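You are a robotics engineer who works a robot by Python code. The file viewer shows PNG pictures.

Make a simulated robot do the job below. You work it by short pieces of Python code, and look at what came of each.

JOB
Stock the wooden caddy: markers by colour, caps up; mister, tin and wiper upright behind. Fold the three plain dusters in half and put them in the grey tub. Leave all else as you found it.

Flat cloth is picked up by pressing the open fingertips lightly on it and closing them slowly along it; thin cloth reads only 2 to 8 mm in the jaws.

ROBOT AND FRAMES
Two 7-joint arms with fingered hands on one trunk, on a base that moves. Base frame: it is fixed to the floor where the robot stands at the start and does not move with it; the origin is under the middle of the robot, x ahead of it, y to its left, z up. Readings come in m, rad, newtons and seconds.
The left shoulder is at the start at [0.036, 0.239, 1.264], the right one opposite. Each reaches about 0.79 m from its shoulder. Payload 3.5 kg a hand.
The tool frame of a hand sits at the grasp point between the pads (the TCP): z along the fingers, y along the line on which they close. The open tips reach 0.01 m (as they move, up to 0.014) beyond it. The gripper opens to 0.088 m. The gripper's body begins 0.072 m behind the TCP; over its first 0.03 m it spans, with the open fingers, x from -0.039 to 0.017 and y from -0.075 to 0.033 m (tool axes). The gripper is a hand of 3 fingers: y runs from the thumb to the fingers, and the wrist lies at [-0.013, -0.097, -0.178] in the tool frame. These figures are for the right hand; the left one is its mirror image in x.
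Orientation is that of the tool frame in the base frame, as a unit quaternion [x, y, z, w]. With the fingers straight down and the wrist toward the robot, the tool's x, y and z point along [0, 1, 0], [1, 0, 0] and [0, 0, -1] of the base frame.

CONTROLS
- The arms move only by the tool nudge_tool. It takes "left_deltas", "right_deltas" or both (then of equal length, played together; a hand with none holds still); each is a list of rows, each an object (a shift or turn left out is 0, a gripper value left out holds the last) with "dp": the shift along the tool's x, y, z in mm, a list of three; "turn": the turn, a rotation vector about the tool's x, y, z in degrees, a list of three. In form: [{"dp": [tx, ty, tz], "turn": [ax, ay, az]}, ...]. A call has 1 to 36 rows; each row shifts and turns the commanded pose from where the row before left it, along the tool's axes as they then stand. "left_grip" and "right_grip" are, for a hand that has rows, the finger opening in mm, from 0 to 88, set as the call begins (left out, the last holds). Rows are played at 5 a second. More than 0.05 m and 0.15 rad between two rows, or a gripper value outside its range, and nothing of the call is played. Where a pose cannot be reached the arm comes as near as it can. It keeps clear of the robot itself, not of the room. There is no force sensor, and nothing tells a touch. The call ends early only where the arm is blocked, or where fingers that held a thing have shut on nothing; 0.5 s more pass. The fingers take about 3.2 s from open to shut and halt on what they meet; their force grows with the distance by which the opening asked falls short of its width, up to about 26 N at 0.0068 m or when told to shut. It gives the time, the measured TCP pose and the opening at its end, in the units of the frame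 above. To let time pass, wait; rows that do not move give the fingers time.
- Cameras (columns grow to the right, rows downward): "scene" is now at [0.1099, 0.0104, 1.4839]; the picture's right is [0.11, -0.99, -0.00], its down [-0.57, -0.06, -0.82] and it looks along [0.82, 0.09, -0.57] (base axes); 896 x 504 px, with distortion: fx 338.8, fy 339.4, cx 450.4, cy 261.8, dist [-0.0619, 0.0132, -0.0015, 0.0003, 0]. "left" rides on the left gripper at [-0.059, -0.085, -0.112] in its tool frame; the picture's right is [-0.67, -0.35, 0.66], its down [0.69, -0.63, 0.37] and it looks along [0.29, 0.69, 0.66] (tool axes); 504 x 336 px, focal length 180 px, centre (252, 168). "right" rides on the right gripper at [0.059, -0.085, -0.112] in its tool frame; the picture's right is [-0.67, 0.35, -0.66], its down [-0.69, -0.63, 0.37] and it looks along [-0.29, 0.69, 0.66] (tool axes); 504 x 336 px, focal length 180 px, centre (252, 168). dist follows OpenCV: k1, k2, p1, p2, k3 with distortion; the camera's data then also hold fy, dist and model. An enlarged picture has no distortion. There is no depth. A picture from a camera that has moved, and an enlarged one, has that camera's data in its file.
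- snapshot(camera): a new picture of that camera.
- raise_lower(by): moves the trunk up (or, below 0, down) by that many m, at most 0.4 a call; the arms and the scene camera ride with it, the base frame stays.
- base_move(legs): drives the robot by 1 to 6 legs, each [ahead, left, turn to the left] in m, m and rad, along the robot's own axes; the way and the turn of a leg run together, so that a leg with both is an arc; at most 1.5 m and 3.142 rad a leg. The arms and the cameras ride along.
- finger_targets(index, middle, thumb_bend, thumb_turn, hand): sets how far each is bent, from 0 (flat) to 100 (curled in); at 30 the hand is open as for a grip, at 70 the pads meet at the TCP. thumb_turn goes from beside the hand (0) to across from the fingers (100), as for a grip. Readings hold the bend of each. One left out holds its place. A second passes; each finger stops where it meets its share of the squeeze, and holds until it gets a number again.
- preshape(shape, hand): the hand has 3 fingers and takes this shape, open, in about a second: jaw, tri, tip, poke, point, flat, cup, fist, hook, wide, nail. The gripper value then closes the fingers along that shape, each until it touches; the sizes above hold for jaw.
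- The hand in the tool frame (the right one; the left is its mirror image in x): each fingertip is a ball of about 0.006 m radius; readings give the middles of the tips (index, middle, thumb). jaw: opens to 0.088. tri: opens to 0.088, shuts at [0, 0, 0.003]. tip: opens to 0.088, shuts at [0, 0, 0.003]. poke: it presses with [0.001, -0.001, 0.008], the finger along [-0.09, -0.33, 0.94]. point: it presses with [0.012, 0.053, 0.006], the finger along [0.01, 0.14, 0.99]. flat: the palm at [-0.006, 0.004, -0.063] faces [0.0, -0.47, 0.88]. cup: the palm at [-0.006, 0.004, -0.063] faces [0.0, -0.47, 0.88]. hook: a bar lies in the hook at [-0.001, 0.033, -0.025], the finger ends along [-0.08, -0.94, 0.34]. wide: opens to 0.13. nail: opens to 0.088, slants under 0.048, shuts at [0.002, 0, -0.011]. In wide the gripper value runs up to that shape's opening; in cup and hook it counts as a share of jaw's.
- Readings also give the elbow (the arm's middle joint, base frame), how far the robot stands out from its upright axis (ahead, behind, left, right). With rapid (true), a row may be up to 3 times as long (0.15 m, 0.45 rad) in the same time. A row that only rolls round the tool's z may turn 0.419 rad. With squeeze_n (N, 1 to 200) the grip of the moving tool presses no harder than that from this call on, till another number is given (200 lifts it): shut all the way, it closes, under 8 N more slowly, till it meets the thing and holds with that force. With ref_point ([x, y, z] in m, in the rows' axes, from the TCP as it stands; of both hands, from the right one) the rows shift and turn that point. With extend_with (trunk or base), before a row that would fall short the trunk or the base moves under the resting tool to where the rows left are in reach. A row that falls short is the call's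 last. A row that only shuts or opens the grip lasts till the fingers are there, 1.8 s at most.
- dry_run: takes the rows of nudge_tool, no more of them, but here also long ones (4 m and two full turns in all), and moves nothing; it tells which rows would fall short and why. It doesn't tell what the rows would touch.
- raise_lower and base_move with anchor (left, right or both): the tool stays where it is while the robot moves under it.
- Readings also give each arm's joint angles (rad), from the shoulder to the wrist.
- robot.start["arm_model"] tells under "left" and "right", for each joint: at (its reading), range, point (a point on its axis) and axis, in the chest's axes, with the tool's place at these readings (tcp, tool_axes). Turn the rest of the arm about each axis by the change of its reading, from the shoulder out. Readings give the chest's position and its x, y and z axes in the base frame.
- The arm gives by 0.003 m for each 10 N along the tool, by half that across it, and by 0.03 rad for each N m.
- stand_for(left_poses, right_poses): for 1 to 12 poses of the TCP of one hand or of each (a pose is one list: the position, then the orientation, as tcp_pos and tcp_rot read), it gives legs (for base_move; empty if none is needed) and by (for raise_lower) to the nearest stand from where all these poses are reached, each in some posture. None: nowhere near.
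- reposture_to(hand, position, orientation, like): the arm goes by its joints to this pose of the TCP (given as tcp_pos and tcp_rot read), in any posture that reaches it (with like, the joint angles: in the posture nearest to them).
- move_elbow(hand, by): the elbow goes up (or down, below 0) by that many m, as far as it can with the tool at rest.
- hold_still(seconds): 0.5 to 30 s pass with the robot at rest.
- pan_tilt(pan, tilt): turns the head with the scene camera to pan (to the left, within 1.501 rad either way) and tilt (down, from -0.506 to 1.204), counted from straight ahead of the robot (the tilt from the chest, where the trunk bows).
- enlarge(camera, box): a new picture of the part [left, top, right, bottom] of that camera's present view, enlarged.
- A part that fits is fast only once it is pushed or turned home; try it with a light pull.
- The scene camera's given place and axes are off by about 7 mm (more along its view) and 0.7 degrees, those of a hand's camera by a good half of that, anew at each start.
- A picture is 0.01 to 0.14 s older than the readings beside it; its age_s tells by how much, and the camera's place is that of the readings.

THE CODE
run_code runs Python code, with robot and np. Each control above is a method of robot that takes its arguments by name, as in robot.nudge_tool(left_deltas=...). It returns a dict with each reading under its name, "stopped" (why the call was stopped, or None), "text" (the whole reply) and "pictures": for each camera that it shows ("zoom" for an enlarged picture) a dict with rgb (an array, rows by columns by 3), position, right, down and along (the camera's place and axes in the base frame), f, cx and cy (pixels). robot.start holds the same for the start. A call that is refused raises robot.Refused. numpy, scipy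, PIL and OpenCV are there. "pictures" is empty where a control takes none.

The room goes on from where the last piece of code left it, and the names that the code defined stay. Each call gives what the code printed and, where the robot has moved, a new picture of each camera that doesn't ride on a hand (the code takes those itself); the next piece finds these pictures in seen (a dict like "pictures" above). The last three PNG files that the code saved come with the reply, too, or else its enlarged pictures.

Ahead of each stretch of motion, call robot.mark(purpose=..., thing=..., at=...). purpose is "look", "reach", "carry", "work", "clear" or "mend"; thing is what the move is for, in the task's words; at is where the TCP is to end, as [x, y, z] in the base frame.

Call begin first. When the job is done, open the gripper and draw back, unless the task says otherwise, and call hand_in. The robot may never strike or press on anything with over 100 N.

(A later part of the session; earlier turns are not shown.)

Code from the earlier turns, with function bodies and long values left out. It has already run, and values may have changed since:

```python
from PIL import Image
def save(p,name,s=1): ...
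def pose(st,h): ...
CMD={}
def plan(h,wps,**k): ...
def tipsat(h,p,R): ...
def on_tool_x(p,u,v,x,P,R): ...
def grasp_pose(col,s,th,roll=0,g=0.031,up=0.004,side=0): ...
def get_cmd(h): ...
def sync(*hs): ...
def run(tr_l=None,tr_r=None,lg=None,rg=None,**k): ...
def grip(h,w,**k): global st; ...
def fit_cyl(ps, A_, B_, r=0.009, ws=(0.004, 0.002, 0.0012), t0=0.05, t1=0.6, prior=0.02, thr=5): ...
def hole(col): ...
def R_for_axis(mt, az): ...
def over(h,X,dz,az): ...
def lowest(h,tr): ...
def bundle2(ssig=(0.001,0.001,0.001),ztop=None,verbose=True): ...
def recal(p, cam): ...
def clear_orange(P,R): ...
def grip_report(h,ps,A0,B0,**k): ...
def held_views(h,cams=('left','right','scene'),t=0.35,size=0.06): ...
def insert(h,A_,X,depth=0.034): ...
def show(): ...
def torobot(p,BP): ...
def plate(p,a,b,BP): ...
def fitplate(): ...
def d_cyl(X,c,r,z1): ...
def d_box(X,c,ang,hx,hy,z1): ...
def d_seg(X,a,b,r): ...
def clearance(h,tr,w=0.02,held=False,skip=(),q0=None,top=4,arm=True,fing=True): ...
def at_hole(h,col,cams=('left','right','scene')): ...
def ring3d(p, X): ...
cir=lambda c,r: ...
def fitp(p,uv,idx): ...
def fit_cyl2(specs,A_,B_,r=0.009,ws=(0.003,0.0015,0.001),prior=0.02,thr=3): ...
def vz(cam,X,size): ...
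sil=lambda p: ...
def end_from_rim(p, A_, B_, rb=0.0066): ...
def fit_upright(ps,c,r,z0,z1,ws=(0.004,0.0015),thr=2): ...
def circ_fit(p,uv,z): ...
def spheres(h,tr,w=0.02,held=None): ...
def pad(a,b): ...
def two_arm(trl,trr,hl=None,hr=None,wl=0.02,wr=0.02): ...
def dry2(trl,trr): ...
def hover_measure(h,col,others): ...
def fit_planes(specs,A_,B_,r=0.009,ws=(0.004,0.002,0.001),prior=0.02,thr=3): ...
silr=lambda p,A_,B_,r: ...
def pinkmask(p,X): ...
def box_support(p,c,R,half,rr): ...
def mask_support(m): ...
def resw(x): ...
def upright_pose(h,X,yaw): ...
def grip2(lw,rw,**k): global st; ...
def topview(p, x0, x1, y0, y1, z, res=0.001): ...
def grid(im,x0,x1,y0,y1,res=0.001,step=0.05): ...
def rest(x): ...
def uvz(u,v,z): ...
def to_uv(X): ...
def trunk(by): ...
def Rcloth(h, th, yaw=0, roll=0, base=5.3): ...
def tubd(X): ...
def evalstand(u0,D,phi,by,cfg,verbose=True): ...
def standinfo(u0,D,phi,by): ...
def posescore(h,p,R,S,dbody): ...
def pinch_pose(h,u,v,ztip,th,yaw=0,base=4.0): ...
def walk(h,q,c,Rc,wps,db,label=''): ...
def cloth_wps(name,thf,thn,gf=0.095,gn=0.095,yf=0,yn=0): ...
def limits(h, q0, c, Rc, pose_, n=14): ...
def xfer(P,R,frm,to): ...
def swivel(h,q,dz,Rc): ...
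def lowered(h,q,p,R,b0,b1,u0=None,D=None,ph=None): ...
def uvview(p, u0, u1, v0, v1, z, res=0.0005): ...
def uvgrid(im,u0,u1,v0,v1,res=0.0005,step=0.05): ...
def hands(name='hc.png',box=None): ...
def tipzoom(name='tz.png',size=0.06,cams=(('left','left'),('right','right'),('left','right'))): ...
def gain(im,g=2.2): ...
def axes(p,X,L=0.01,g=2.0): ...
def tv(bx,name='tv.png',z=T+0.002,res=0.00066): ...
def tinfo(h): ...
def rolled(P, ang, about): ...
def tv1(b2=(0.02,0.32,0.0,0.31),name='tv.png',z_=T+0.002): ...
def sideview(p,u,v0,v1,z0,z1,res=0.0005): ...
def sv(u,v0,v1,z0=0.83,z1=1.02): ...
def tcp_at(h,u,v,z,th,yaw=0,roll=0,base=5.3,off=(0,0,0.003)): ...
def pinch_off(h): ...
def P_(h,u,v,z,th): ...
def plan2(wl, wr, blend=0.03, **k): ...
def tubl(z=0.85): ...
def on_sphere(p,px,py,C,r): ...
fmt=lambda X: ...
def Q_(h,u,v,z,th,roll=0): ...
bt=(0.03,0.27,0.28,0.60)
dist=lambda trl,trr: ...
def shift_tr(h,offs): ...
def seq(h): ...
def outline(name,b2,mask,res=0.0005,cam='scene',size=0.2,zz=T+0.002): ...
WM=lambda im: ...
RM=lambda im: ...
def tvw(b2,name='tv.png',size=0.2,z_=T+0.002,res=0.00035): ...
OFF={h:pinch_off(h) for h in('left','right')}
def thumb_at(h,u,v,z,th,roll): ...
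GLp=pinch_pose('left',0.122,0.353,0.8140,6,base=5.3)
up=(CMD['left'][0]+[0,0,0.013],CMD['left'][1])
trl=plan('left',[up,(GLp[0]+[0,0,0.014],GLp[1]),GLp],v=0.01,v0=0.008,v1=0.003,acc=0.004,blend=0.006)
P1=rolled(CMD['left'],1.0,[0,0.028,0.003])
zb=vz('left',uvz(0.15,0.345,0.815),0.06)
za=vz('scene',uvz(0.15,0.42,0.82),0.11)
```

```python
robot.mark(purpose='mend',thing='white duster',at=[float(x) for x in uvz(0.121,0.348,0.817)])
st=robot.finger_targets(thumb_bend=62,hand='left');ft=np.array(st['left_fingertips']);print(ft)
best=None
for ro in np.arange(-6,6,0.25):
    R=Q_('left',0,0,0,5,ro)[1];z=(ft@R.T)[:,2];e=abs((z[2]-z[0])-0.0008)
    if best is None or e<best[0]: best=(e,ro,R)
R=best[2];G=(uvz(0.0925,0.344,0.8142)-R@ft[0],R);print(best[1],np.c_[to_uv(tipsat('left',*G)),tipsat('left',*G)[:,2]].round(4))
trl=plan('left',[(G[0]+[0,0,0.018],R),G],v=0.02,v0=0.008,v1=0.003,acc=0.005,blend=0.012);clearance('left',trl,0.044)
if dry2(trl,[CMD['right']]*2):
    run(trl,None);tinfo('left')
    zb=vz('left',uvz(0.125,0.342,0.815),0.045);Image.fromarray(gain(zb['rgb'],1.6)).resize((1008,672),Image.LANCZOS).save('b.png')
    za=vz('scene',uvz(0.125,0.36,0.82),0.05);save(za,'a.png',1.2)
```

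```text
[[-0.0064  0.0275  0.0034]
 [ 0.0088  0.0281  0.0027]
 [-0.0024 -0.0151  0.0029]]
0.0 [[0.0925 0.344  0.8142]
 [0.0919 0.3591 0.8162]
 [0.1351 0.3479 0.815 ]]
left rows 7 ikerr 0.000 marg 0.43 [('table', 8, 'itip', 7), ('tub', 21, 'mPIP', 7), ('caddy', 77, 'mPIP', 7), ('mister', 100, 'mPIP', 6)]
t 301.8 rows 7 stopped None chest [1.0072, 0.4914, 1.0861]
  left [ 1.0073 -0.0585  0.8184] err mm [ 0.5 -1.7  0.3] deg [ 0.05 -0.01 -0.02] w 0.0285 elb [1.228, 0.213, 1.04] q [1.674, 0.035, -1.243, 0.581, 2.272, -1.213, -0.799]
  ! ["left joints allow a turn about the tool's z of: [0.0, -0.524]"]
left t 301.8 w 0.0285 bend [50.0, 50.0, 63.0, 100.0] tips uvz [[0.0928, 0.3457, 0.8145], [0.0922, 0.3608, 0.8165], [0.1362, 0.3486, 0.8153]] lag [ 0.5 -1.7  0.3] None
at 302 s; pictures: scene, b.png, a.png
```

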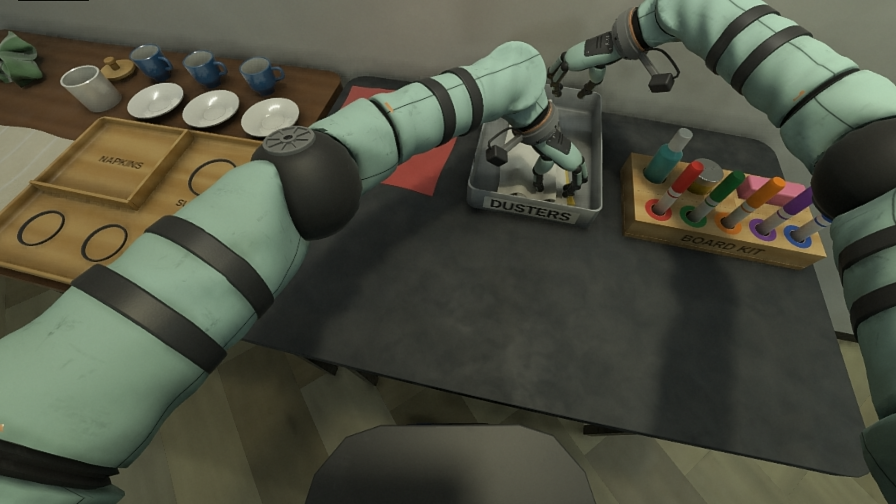

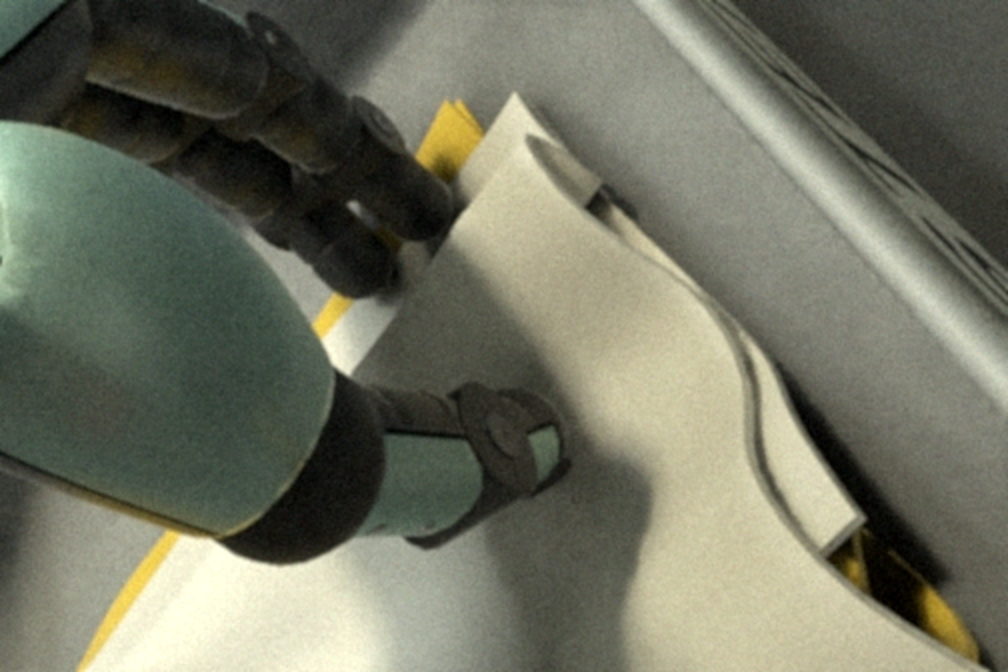

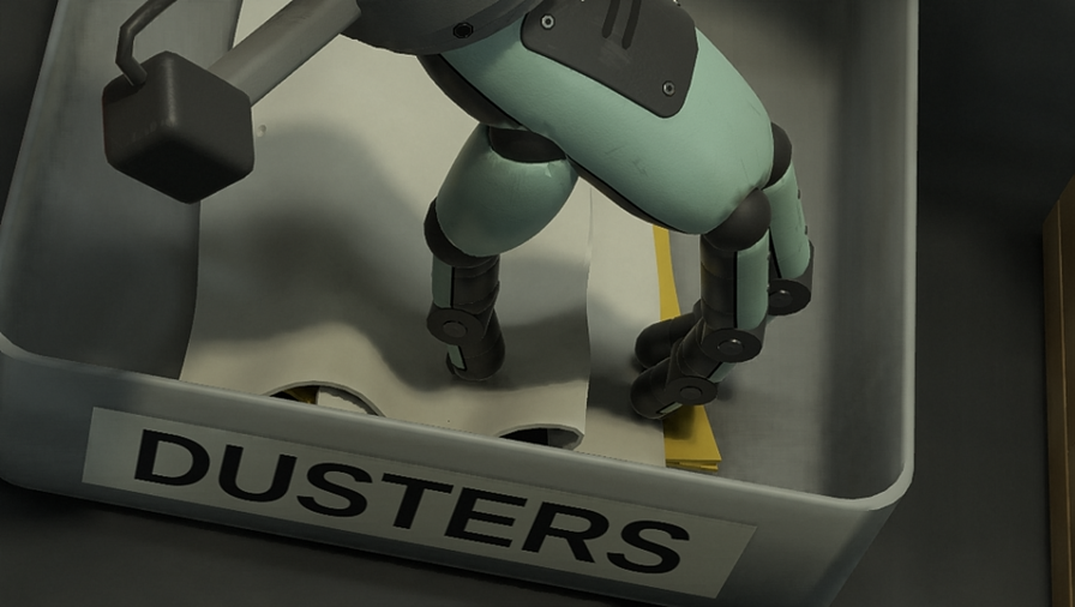

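```python
run(shift_tr('left',[(0.001,0,-0.0003)]),None)
st=robot.finger_targets(index=68,middle=68,hand='left');tinfo('left')
zb=vz('left',uvz(0.125,0.342,0.815),0.045);Image.fromarray(gain(zb['rgb'],1.6)).resize((1008,672),Image.LANCZOS).save('b.png')
za=vz('scene',uvz(0.125,0.36,0.82),0.05);save(za,'a.png',1.2)
```

```text
t 302.3 rows 1 stopped None chest [1.0071, 0.4915, 1.0861]
  left [ 1.0082 -0.0584  0.8181] err mm [ 0.4 -1.7  0.3] deg [ 0.05 -0.01 -0.11] w 0.0282 elb [1.229, 0.213, 1.04] q [1.672, 0.037, -1.243, 0.585, 2.271, -1.213, -0.799]
  ! ["left joints allow a turn about the tool's z of: [0.0, -0.524]"]
left t 303.6 w 0.0182 bend [58.0, 61.0, 63.0, 100.0] tips uvz [[0.1043, 0.3456, 0.8138], [0.1064, 0.3621, 0.8141], [0.1366, 0.349, 0.8152]] lag [ 0.3 -1.6  0.9] None
at 304 s; pictures: scene, b.png, a.png
```

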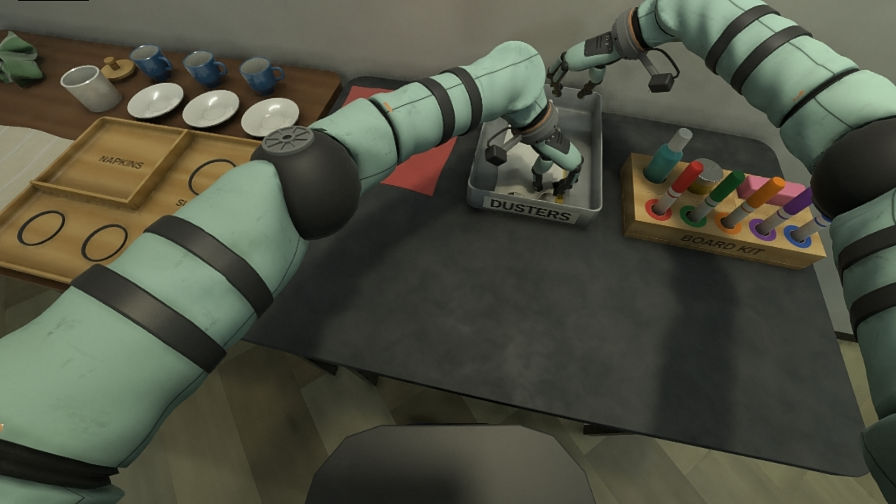

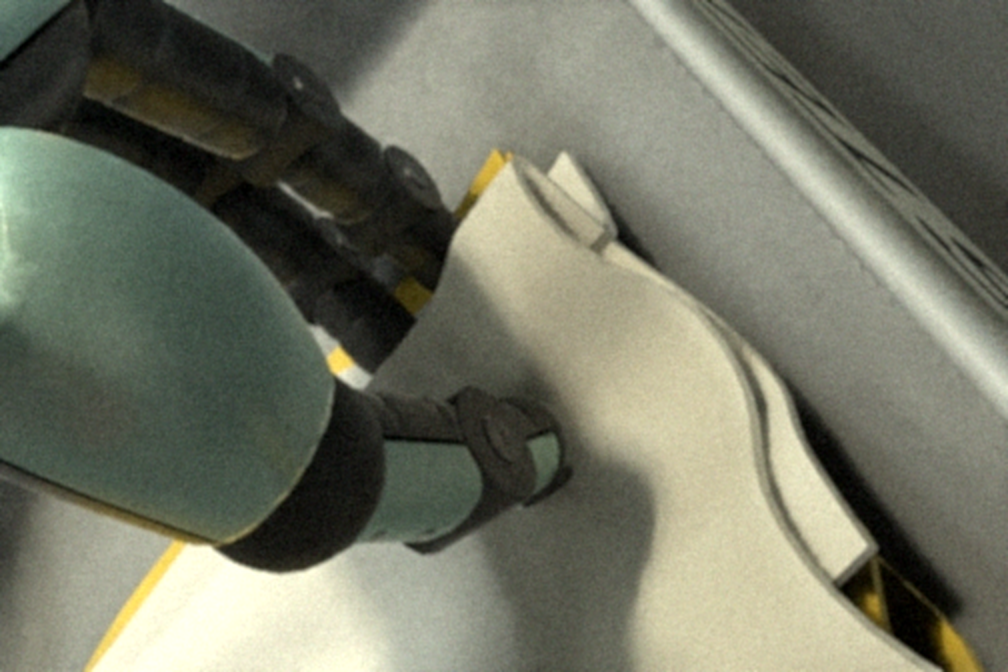

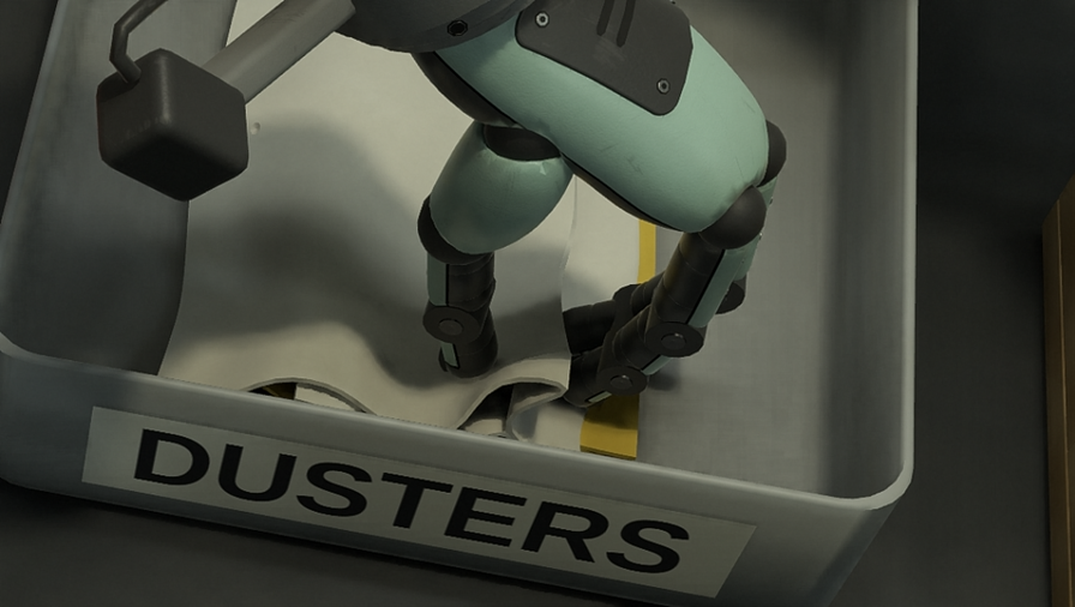

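```python
run(shift_tr('left',[(0,0,0.003),(0,0,0.0035),(0,0,0.004),(0,0,0.0045),(0,0,0.005),(0,0,0.005)]),None,lg=0,squeeze_n=10);tinfo('left');print(st['left_fingertips'])
zb=vz('left',uvz(0.125,0.342,0.815),0.045);Image.fromarray(gain(zb['rgb'],1.6)).resize((1008,672),Image.LANCZOS).save('b.png')
za=vz('scene',uvz(0.125,0.36,0.82),0.05);save(za,'a.png',1.2)
```

```text
t 305.5 rows 6 stopped None chest [1.0072, 0.4913, 1.0861]
  left [ 1.0086 -0.0579  0.8229] err mm [ 0.8 -1.2  0.1] deg [ 0.13 -0.09 -0.02] w 0.0 elb [1.233, 0.213, 1.042] q [1.677, 0.051, -1.243, 0.611, 2.267, -1.215, -0.78]
  ! ["left joints allow a turn about the tool's z of: [0.0, -0.524]"]
left t 305.5 w 0.0 bend [70.0, 71.0, 70.0, 100.0] tips uvz [[0.1212, 0.3501, 0.82], [0.1219, 0.3621, 0.8203], [0.132, 0.3533, 0.8192]] lag [ 0.8 -1.2  0.1] None
[[-0.0015, 0.0005, 0.0028], [0.0105, -0.0002, 0.0035], [0.0016, -0.0103, 0.0039]]
at 306 s; pictures: scene, b.png, a.png
```

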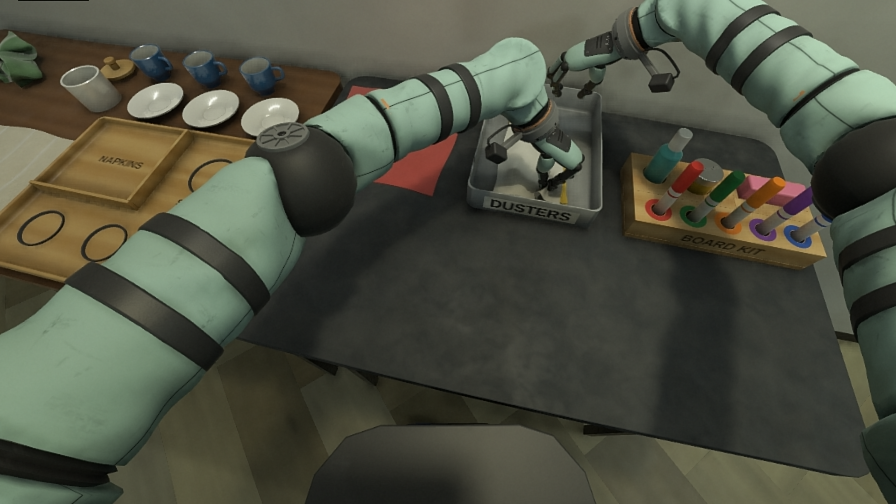

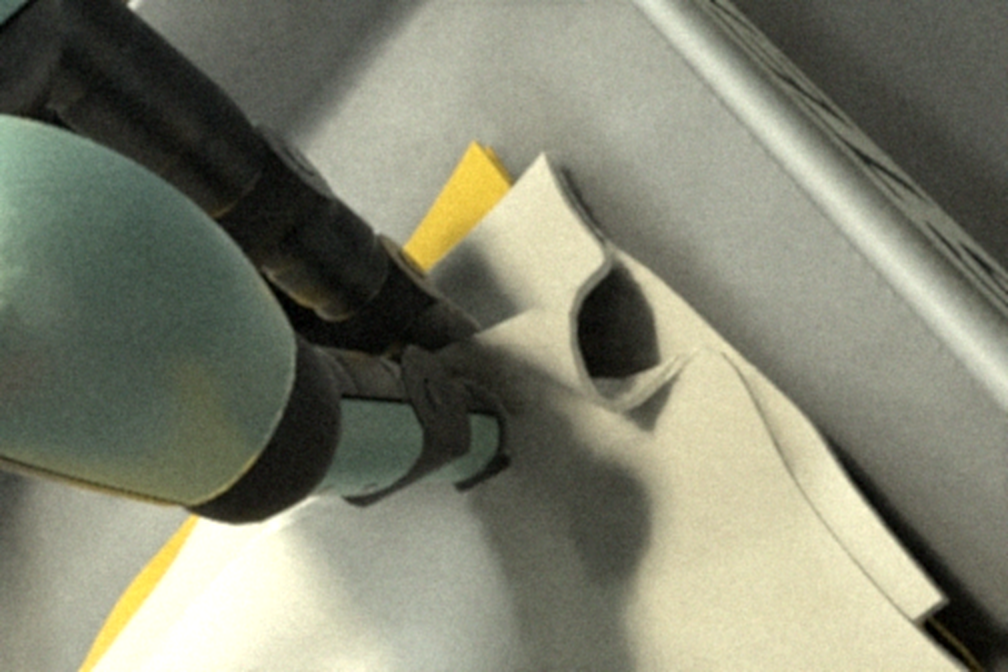

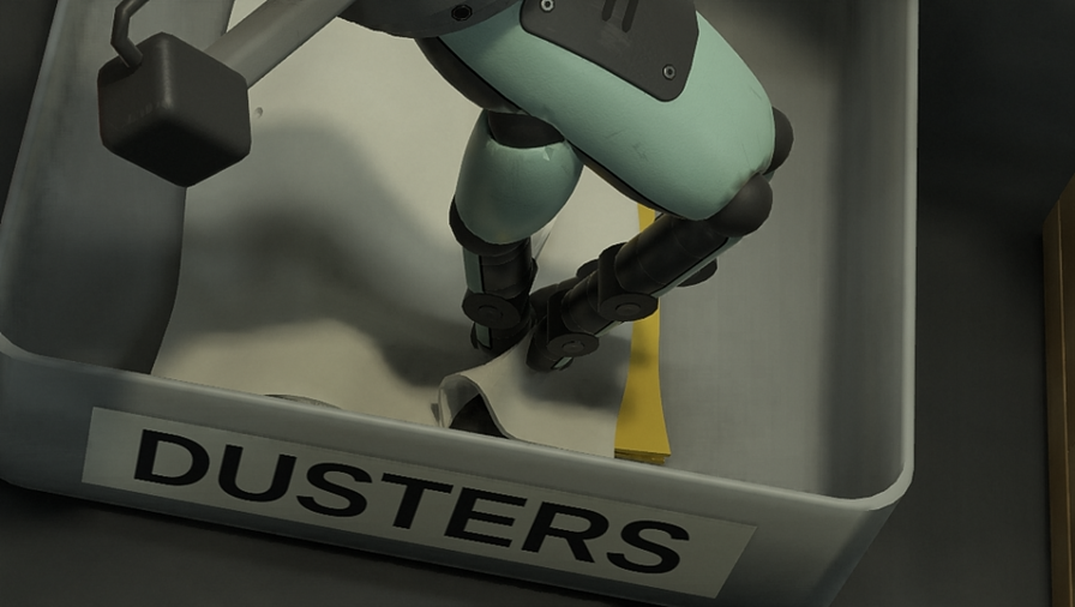

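```python
OFF['left']=pinch_off('left');X0=pose(st,'left')[0]+pose(st,'left')[1]@OFF['left'];print(fmt(X0))
trl=plan('left',[Q_('left',0.120,0.353,0.828,6,3),Q_('left',0.104,0.353,0.828,7,8)],v=0.008,v0=0.005,v1=0.004,blend=0.006);clearance('left',trl,0.0)
robot.mark(purpose='mend',thing='white duster',at=[float(x) for x in trl[-1][0]])
run(trl,None);tinfo('left');P3=tv(bt,z=0.812)
zb=vz('left',uvz(0.14,0.342,0.815),0.055);Image.fromarray(gain(zb['rgb'],1.6)).resize((1008,672),Image.LANCZOS).save('b.png')
za=vz('scene',uvz(0.125,0.36,0.82),0.05);save(za,'a.png',1.2)
```

```text
[0.127 0.355 0.82 ]
left rows 6 ikerr 0.000 marg 0.45 [('table', 13, 'itip', 0), ('tub', 20, 'mPIP', 6), ('caddy', 71, 'mPIP', 6), ('mister', 91, 'mPIP', 6)]
t 307.0 rows 6 stopped None chest [1.0073, 0.4913, 1.0861]
  left [ 0.9874 -0.0597  0.8318] err mm [ 1.1 -1.5 -0. ] deg [ 0.21 -0.2  -0.18] w 0.0 elb [1.244, 0.215, 1.031] q [1.63, 0.073, -1.178, 0.684, 2.258, -1.112, -0.85]
  ! ["left joints allow a turn about the tool's z of: [0.175, -0.524]"]
left t 307.0 w 0.0 bend [70.0, 71.0, 70.0, 100.0] tips uvz [[0.0995, 0.35, 0.8289], [0.1003, 0.362, 0.8296], [0.1101, 0.3533, 0.8268]] lag [ 1.1 -1.5 -0. ] None
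at 307 s; pictures: scene, tv.png, b.png, a.png
```

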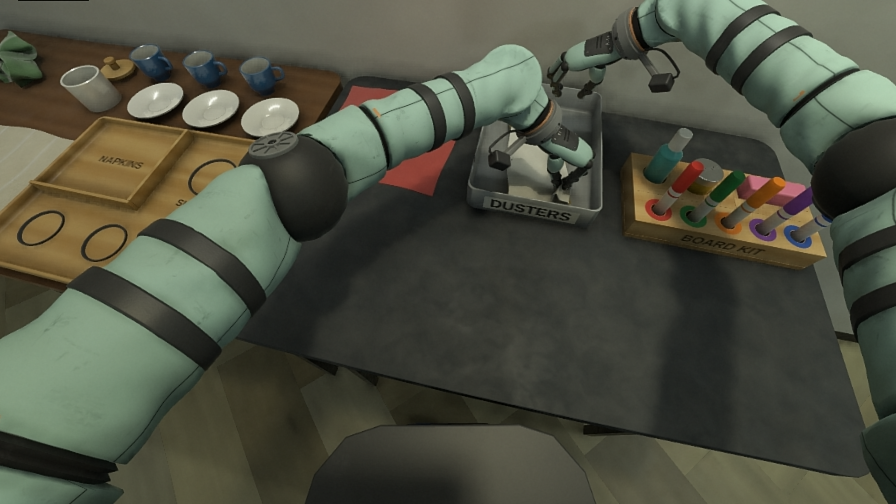

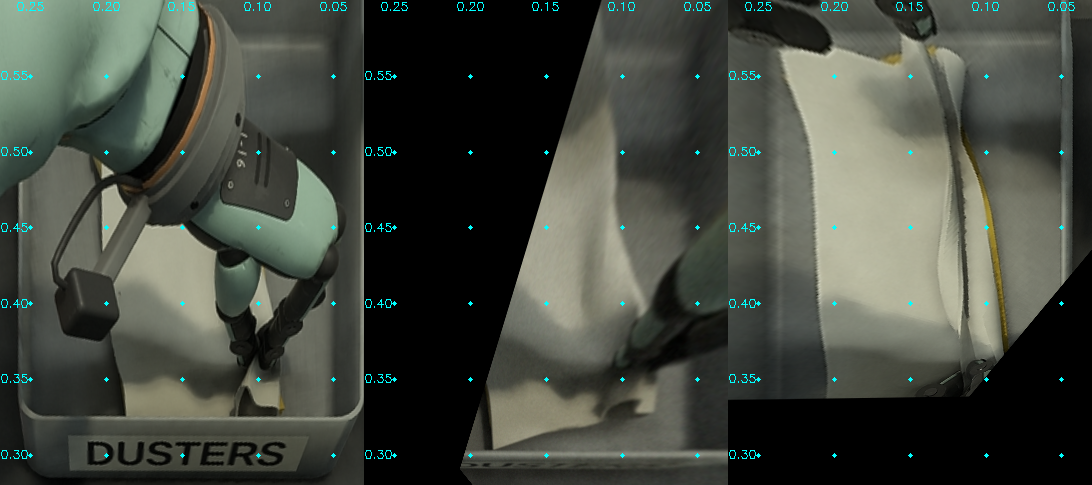

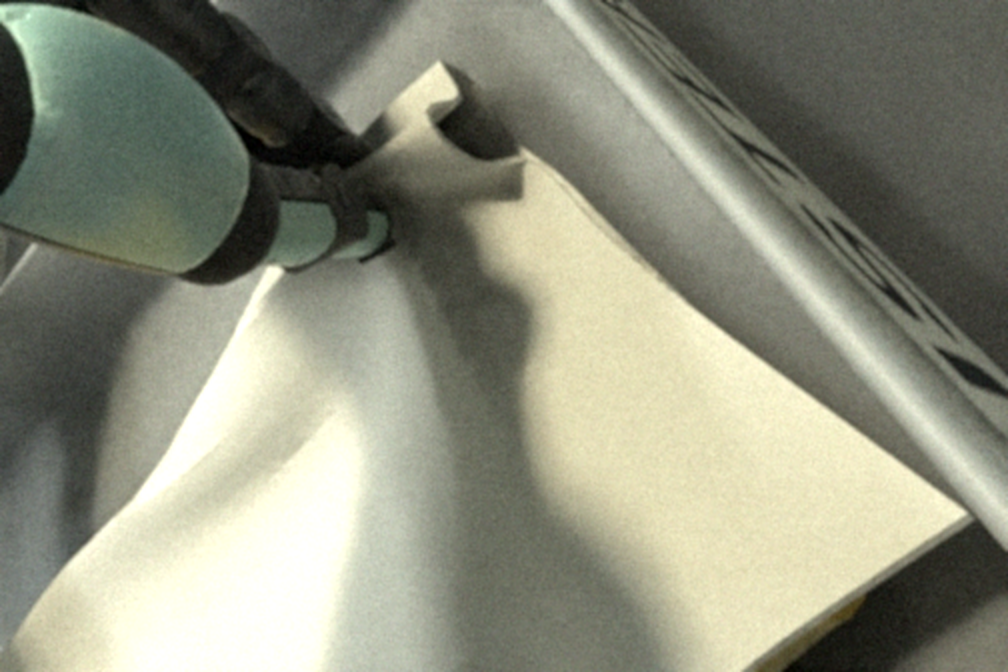

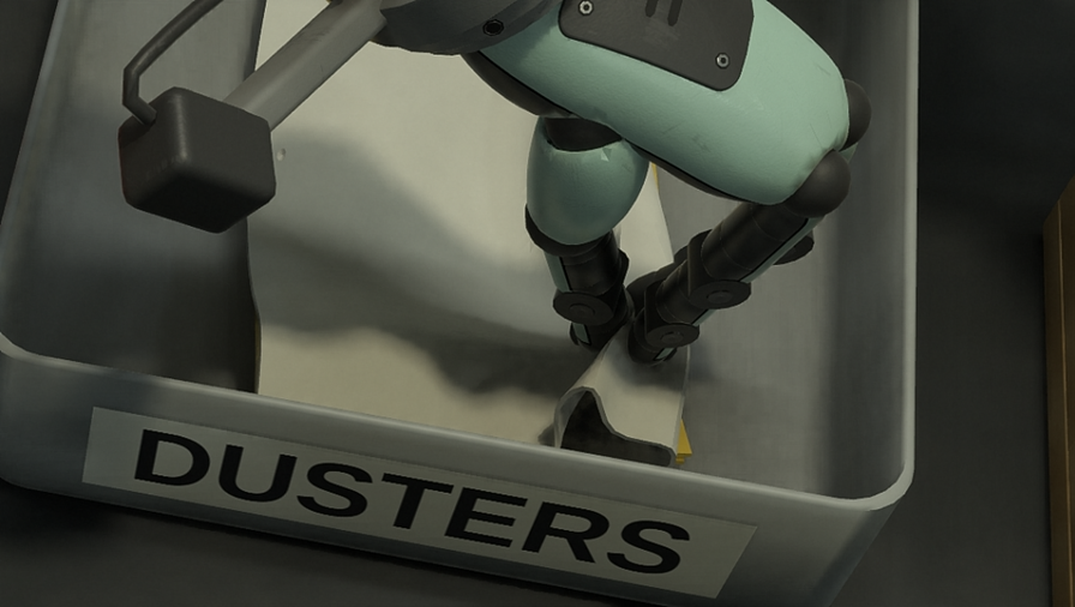

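```python
trl=plan('left',[Q_('left',0.102,0.359,0.823,7,10)],v=0.005,v0=0.004,v1=0.004)
robot.mark(purpose='clear',thing='white duster',at=[float(x) for x in uvz(0.15,0.35,0.885)])
run(trl,None)
trl=shift_tr('left',[(-0.002,0,0),(-0.005,0,0.001),(-0.007,0,0.006),(-0.005,0,0.02),(0.004,-0.002,0.04),(0.022,-0.006,0.055),(0.04,-0.01,0.062)]);clearance('left',trl,0.02)
run(trl,None,lg=20);tinfo('left');P3=tv(bt,z=0.812)
zb=vz('left',uvz(0.14,0.342,0.815),0.06);Image.fromarray(gain(zb['rgb'],1.5)).resize((1008,672),Image.LANCZOS).save('b.png')
za=vz('scene',uvz(0.15,0.42,0.82),0.11);save(za,'a.png',1.3)
```

```text
t 307.9 rows 3 stopped None chest [1.007, 0.4913, 1.0861]
  left [ 0.9858 -0.0656  0.8274] err mm [ 0.8 -1.3  0.4] deg [-0.04  0.08 -0.04] w 0.0 elb [1.236, 0.216, 1.025] q [1.613, 0.044, -1.14, 0.614, 2.279, -1.114, -0.922]
  ! ["left joints allow a turn about the tool's z of: [0.0, -0.524]"]
left rows 7 ikerr 0.000 marg 0.42 [('tub', 9, 'mDIP', 3), ('table', 15, 'ttip', 0), ('caddy', 63, 'mPIP', 3), ('mister', 79, 'mPIP', 3)]
t 309.7 rows 7 stopped None chest [1.0078, 0.4913, 1.0858]
  left [ 1.0248 -0.0509  0.8892] err mm [ 0.9 -0.2  0.2] deg [-0.12  0.   -0.03] w 0.0208 elb [1.307, 0.216, 1.057] q [1.66, 0.298, -1.187, 0.976, 2.302, -1.108, -0.728]
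  ! ["left joints allow a turn about the tool's z of: [0.349, -0.524]"]
left t 309.7 w 0.0208 bend [61.0, 61.0, 61.0, 100.0] tips uvz [[0.1227, 0.3415, 0.8884], [0.1227, 0.3545, 0.8903], [0.1542, 0.3462, 0.8833]] lag [ 0.9 -0.2  0.2] None
at 310 s; pictures: scene, tv.png, b.png, a.png
```

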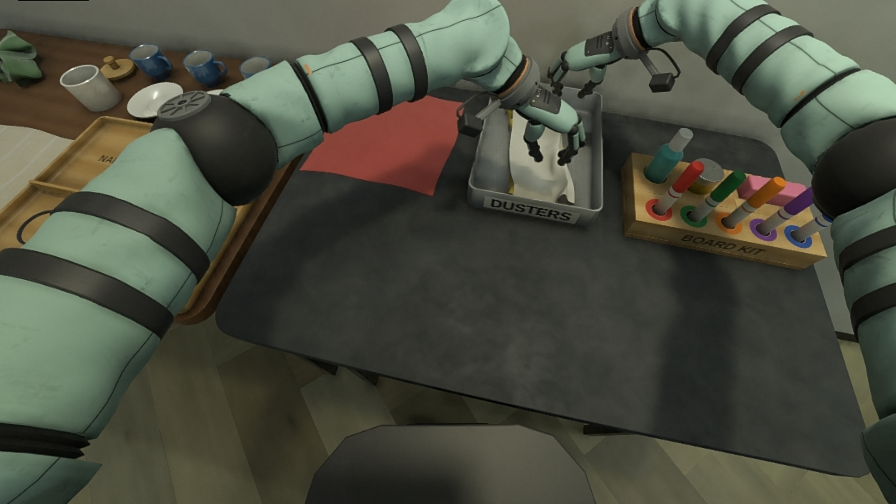

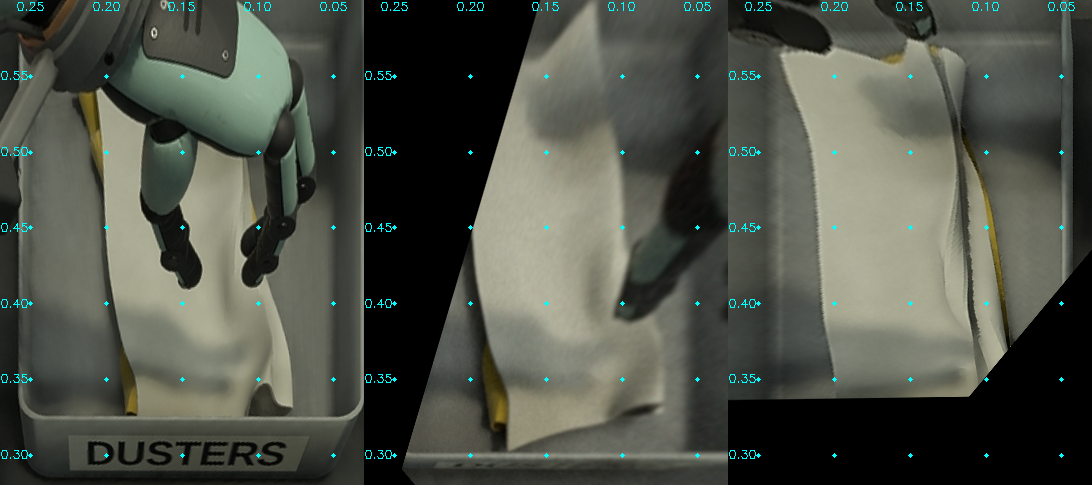

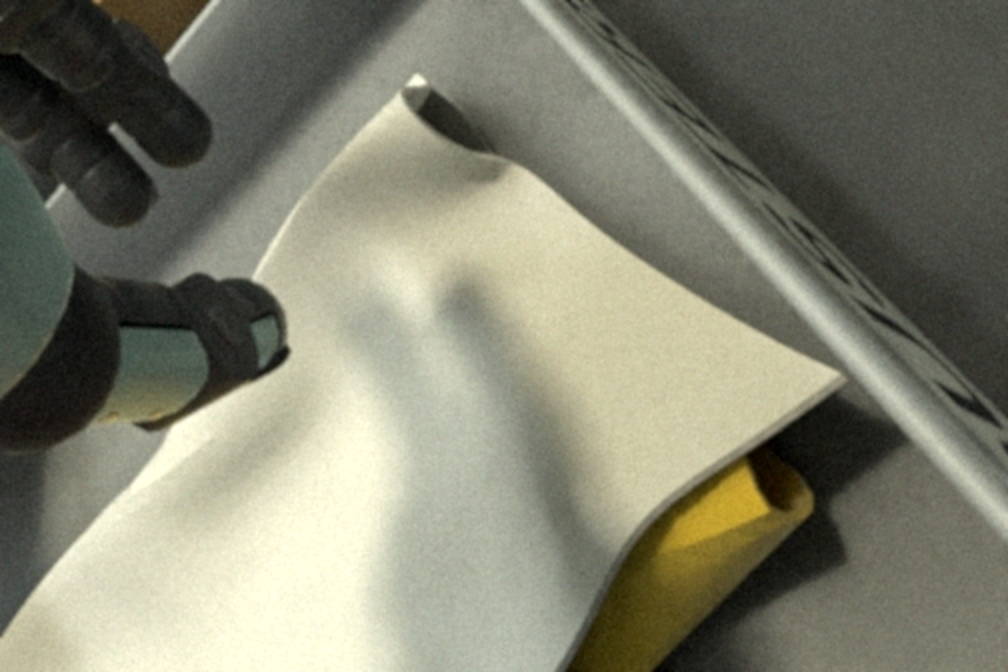

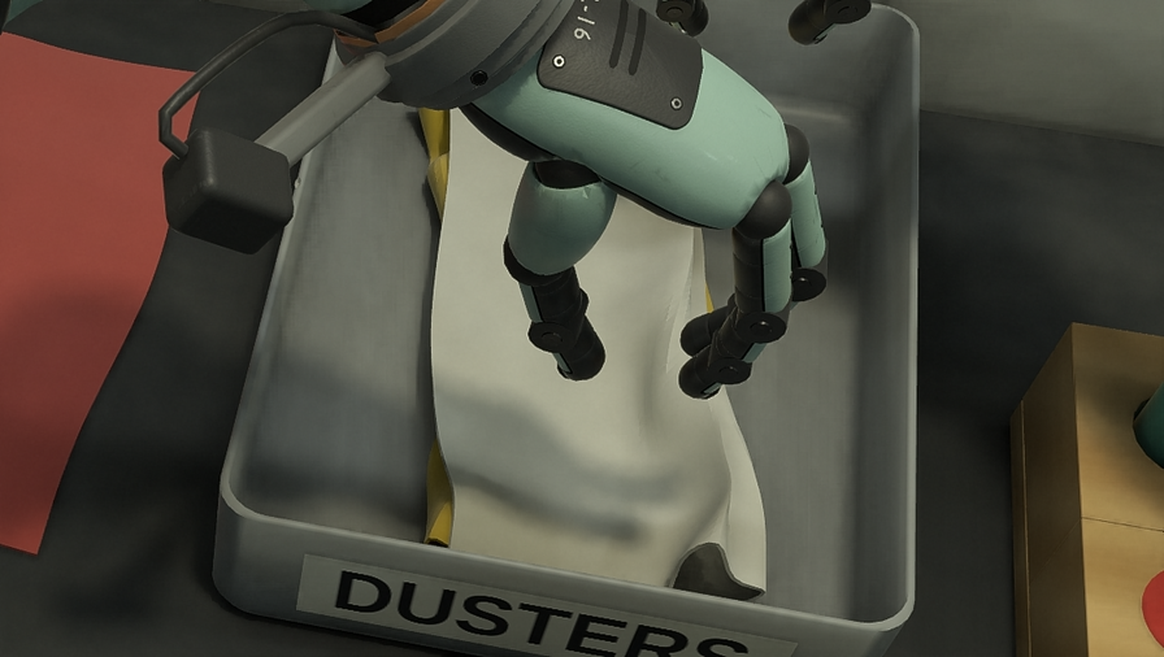

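```python
br=(0.28,0.59,0.28,0.59)
G0=pinch_pose('left',0.436,0.346,0.8058,3,base=3.5);GL=rolled(G0,0.7,[0,0,0.003])
trl=plan('left',[Q_('left',0.26,0.346,0.895,5,4),Q_('left',0.38,0.346,0.88,3,0),(GL[0]+[0,0,0.025],GL[1]),GL],v=0.035,v0=0.015,v1=0.003,acc=0.008,blend=0.03)
clearance('left',trl,0.074);two_arm(trl,[CMD['right']]*2,wl=0.074)
if dry2(trl,[CMD['right']]*2):
    robot.mark(purpose='reach',thing='red duster',at=[float(x) for x in GL[0]])
    run(trl,None,lg=74,squeeze_n=14);tinfo('left');tvw(br);tipzoom(size=0.07,cams=(('left','left'),('scene','left')))
    za=vz('scene',uvz(0.15,0.44,0.82),0.13);save(za,'a.png',1.3)
```

```text
left rows 14 ikerr 0.000 marg 0.32 [('table', -1, 'ttip', 14), ('tub', 31, 'ttip', 3), ('tray', 65, 'cam', 14), ('caddy', 107, 'itip', 0)]
arm-arm mm 84 row 0 of 14
t 313.0 rows 14 stopped None chest [1.0079, 0.4921, 1.0857]
  left [ 1.3229 -0.0237  0.81  ] err mm [ 1.8 -0.3  1.6] deg [ 0.03 -0.14 -0.07] w 0.0752 elb [1.418, 0.268, 1.026] q [1.435, 0.649, -1.079, 0.785, 2.498, -1.623, -1.066]
  ! ["left joints allow a turn about the tool's z of: [0.175, -1.047]"]
left t 313.0 w 0.0752 bend [36.0, 37.0, 36.0, 98.0] tips uvz [[0.3951, 0.3399, 0.8065], [0.394, 0.3541, 0.8083], [0.4808, 0.3471, 0.8062]] lag [ 1.8 -0.3  1.6] None
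at 313 s; pictures: scene, tv.png, tz.png, a.png
```

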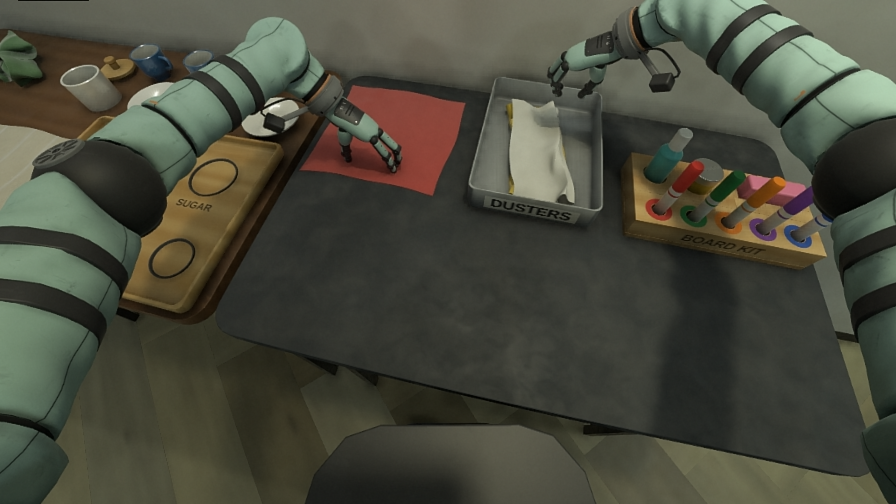

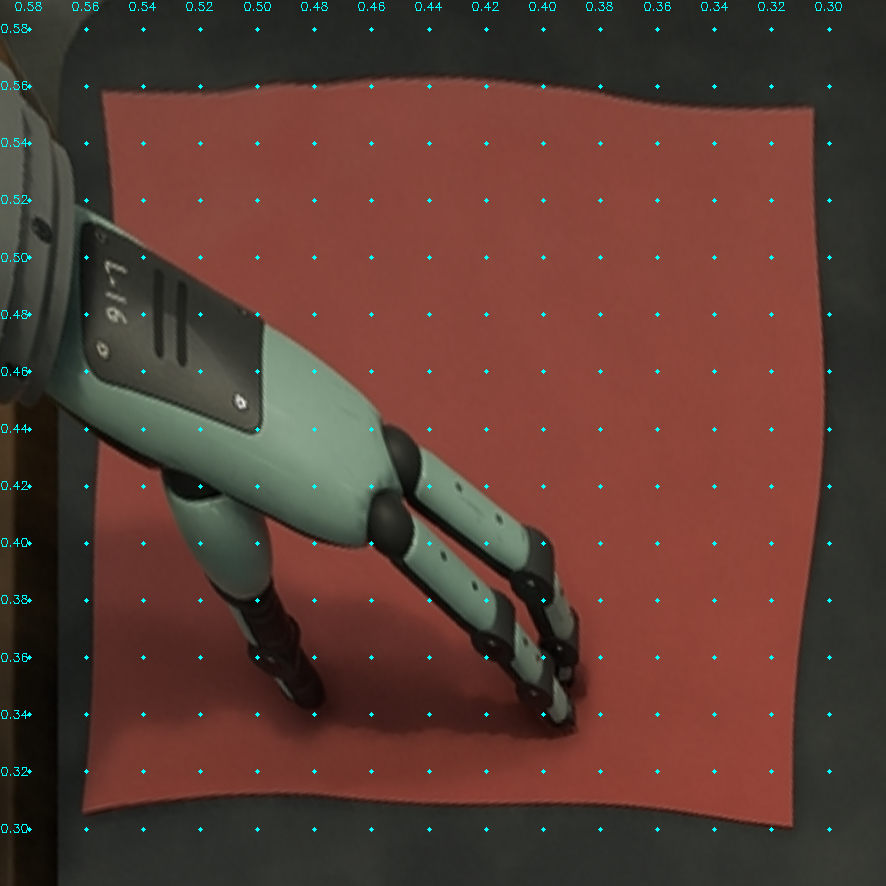

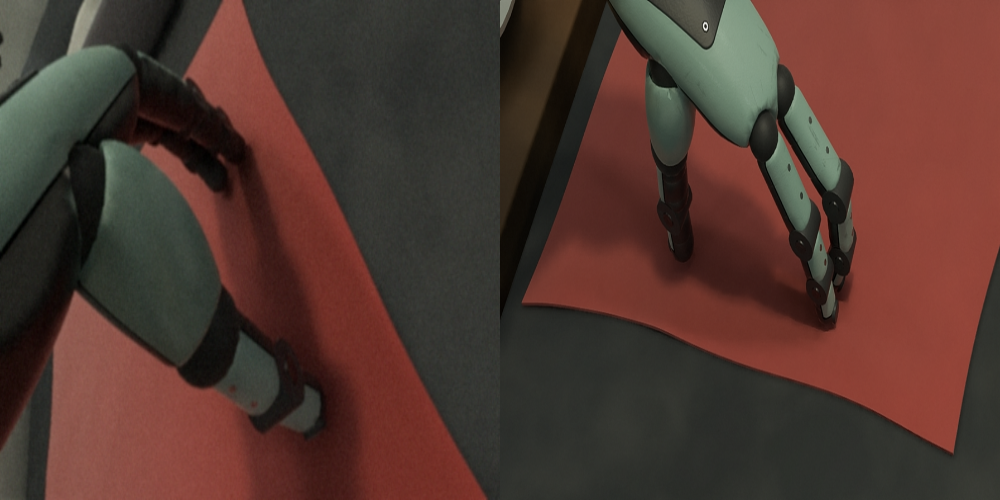

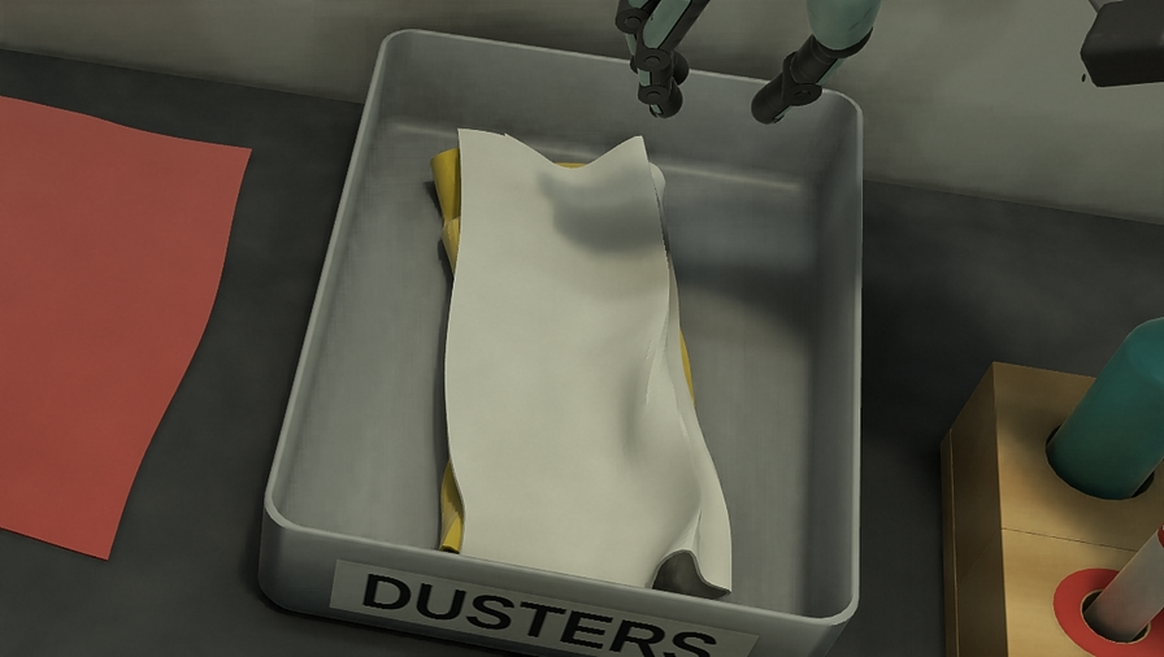

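```python
robot.mark(purpose='work',thing='red duster',at=[float(x) for x in GL[0]])
st=robot.finger_targets(thumb_bend=68,hand='left');tinfo('left')
tvw(br);tipzoom(size=0.06,cams=(('left','left'),('scene','left')))
```

```text
left t 314.2 w 0.057 bend [36.0, 37.0, 36.0, 99.0] tips uvz [[0.3976, 0.3406, 0.8083], [0.3964, 0.3548, 0.81], [0.4674, 0.3478, 0.8069]] lag [ 4.3 -0.9  3.7] None
at 314 s; pictures: scene, tv.png, tz.png
```

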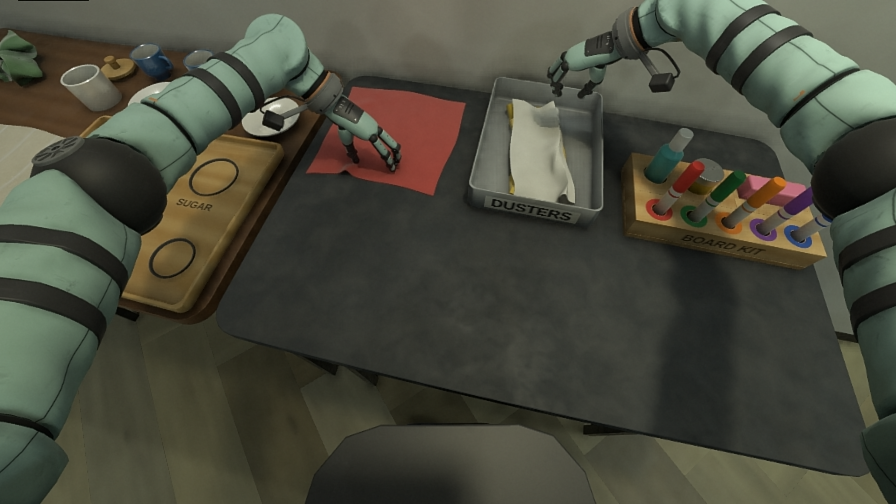

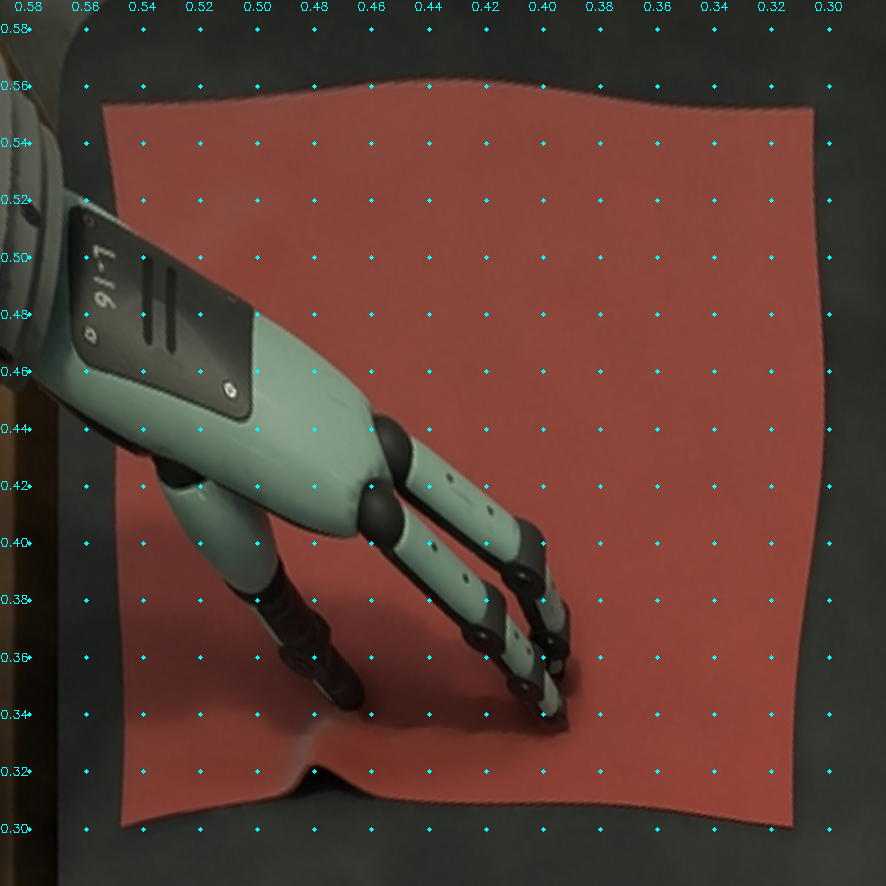

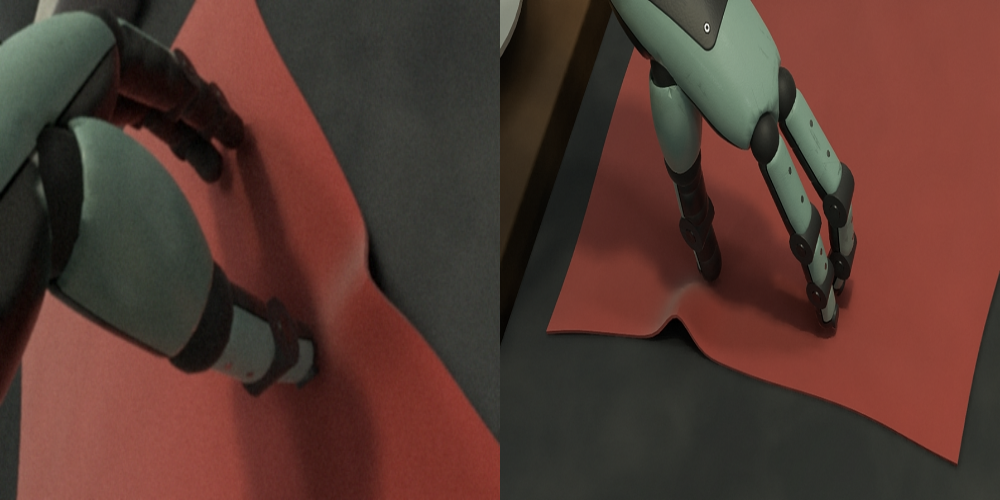

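```python
run(shift_tr('left',[(-0.001,0,0.0008),(-0.003,0,0.0013),(-0.005,0,0.0013),(-0.007,0,0.0013),(-0.008,0,0.0013),(-0.008,0,0.0013)]),None);tinfo('left')
tvw(br);tipzoom(size=0.06,cams=(('left','left'),('scene','left')))
```

```text
t 315.6 rows 6 stopped None chest [1.0088, 0.4924, 1.0856]
  left [ 1.3175 -0.0249  0.8125] err mm [ 4.3 -0.8  2.8] deg [ 0.04 -0.47 -0.22] w 0.0515 elb [1.416, 0.267, 1.027] q [1.442, 0.646, -1.082, 0.803, 2.484, -1.613, -1.047]
  ! ["left joints allow a turn about the tool's z of: [0.175, -1.047]"]
left cmd-meas mm [-3.5 -0.9 -2.7] deg [-0.03  0.46  0.21]
left t 315.6 w 0.0515 bend [36.0, 37.0, 37.0, 99.0] tips uvz [[0.3897, 0.3404, 0.8088], [0.3885, 0.3546, 0.8105], [0.4552, 0.3467, 0.8073]] lag [3.5 0.9 2.7] None
at 316 s; pictures: scene, tv.png, tz.png
```

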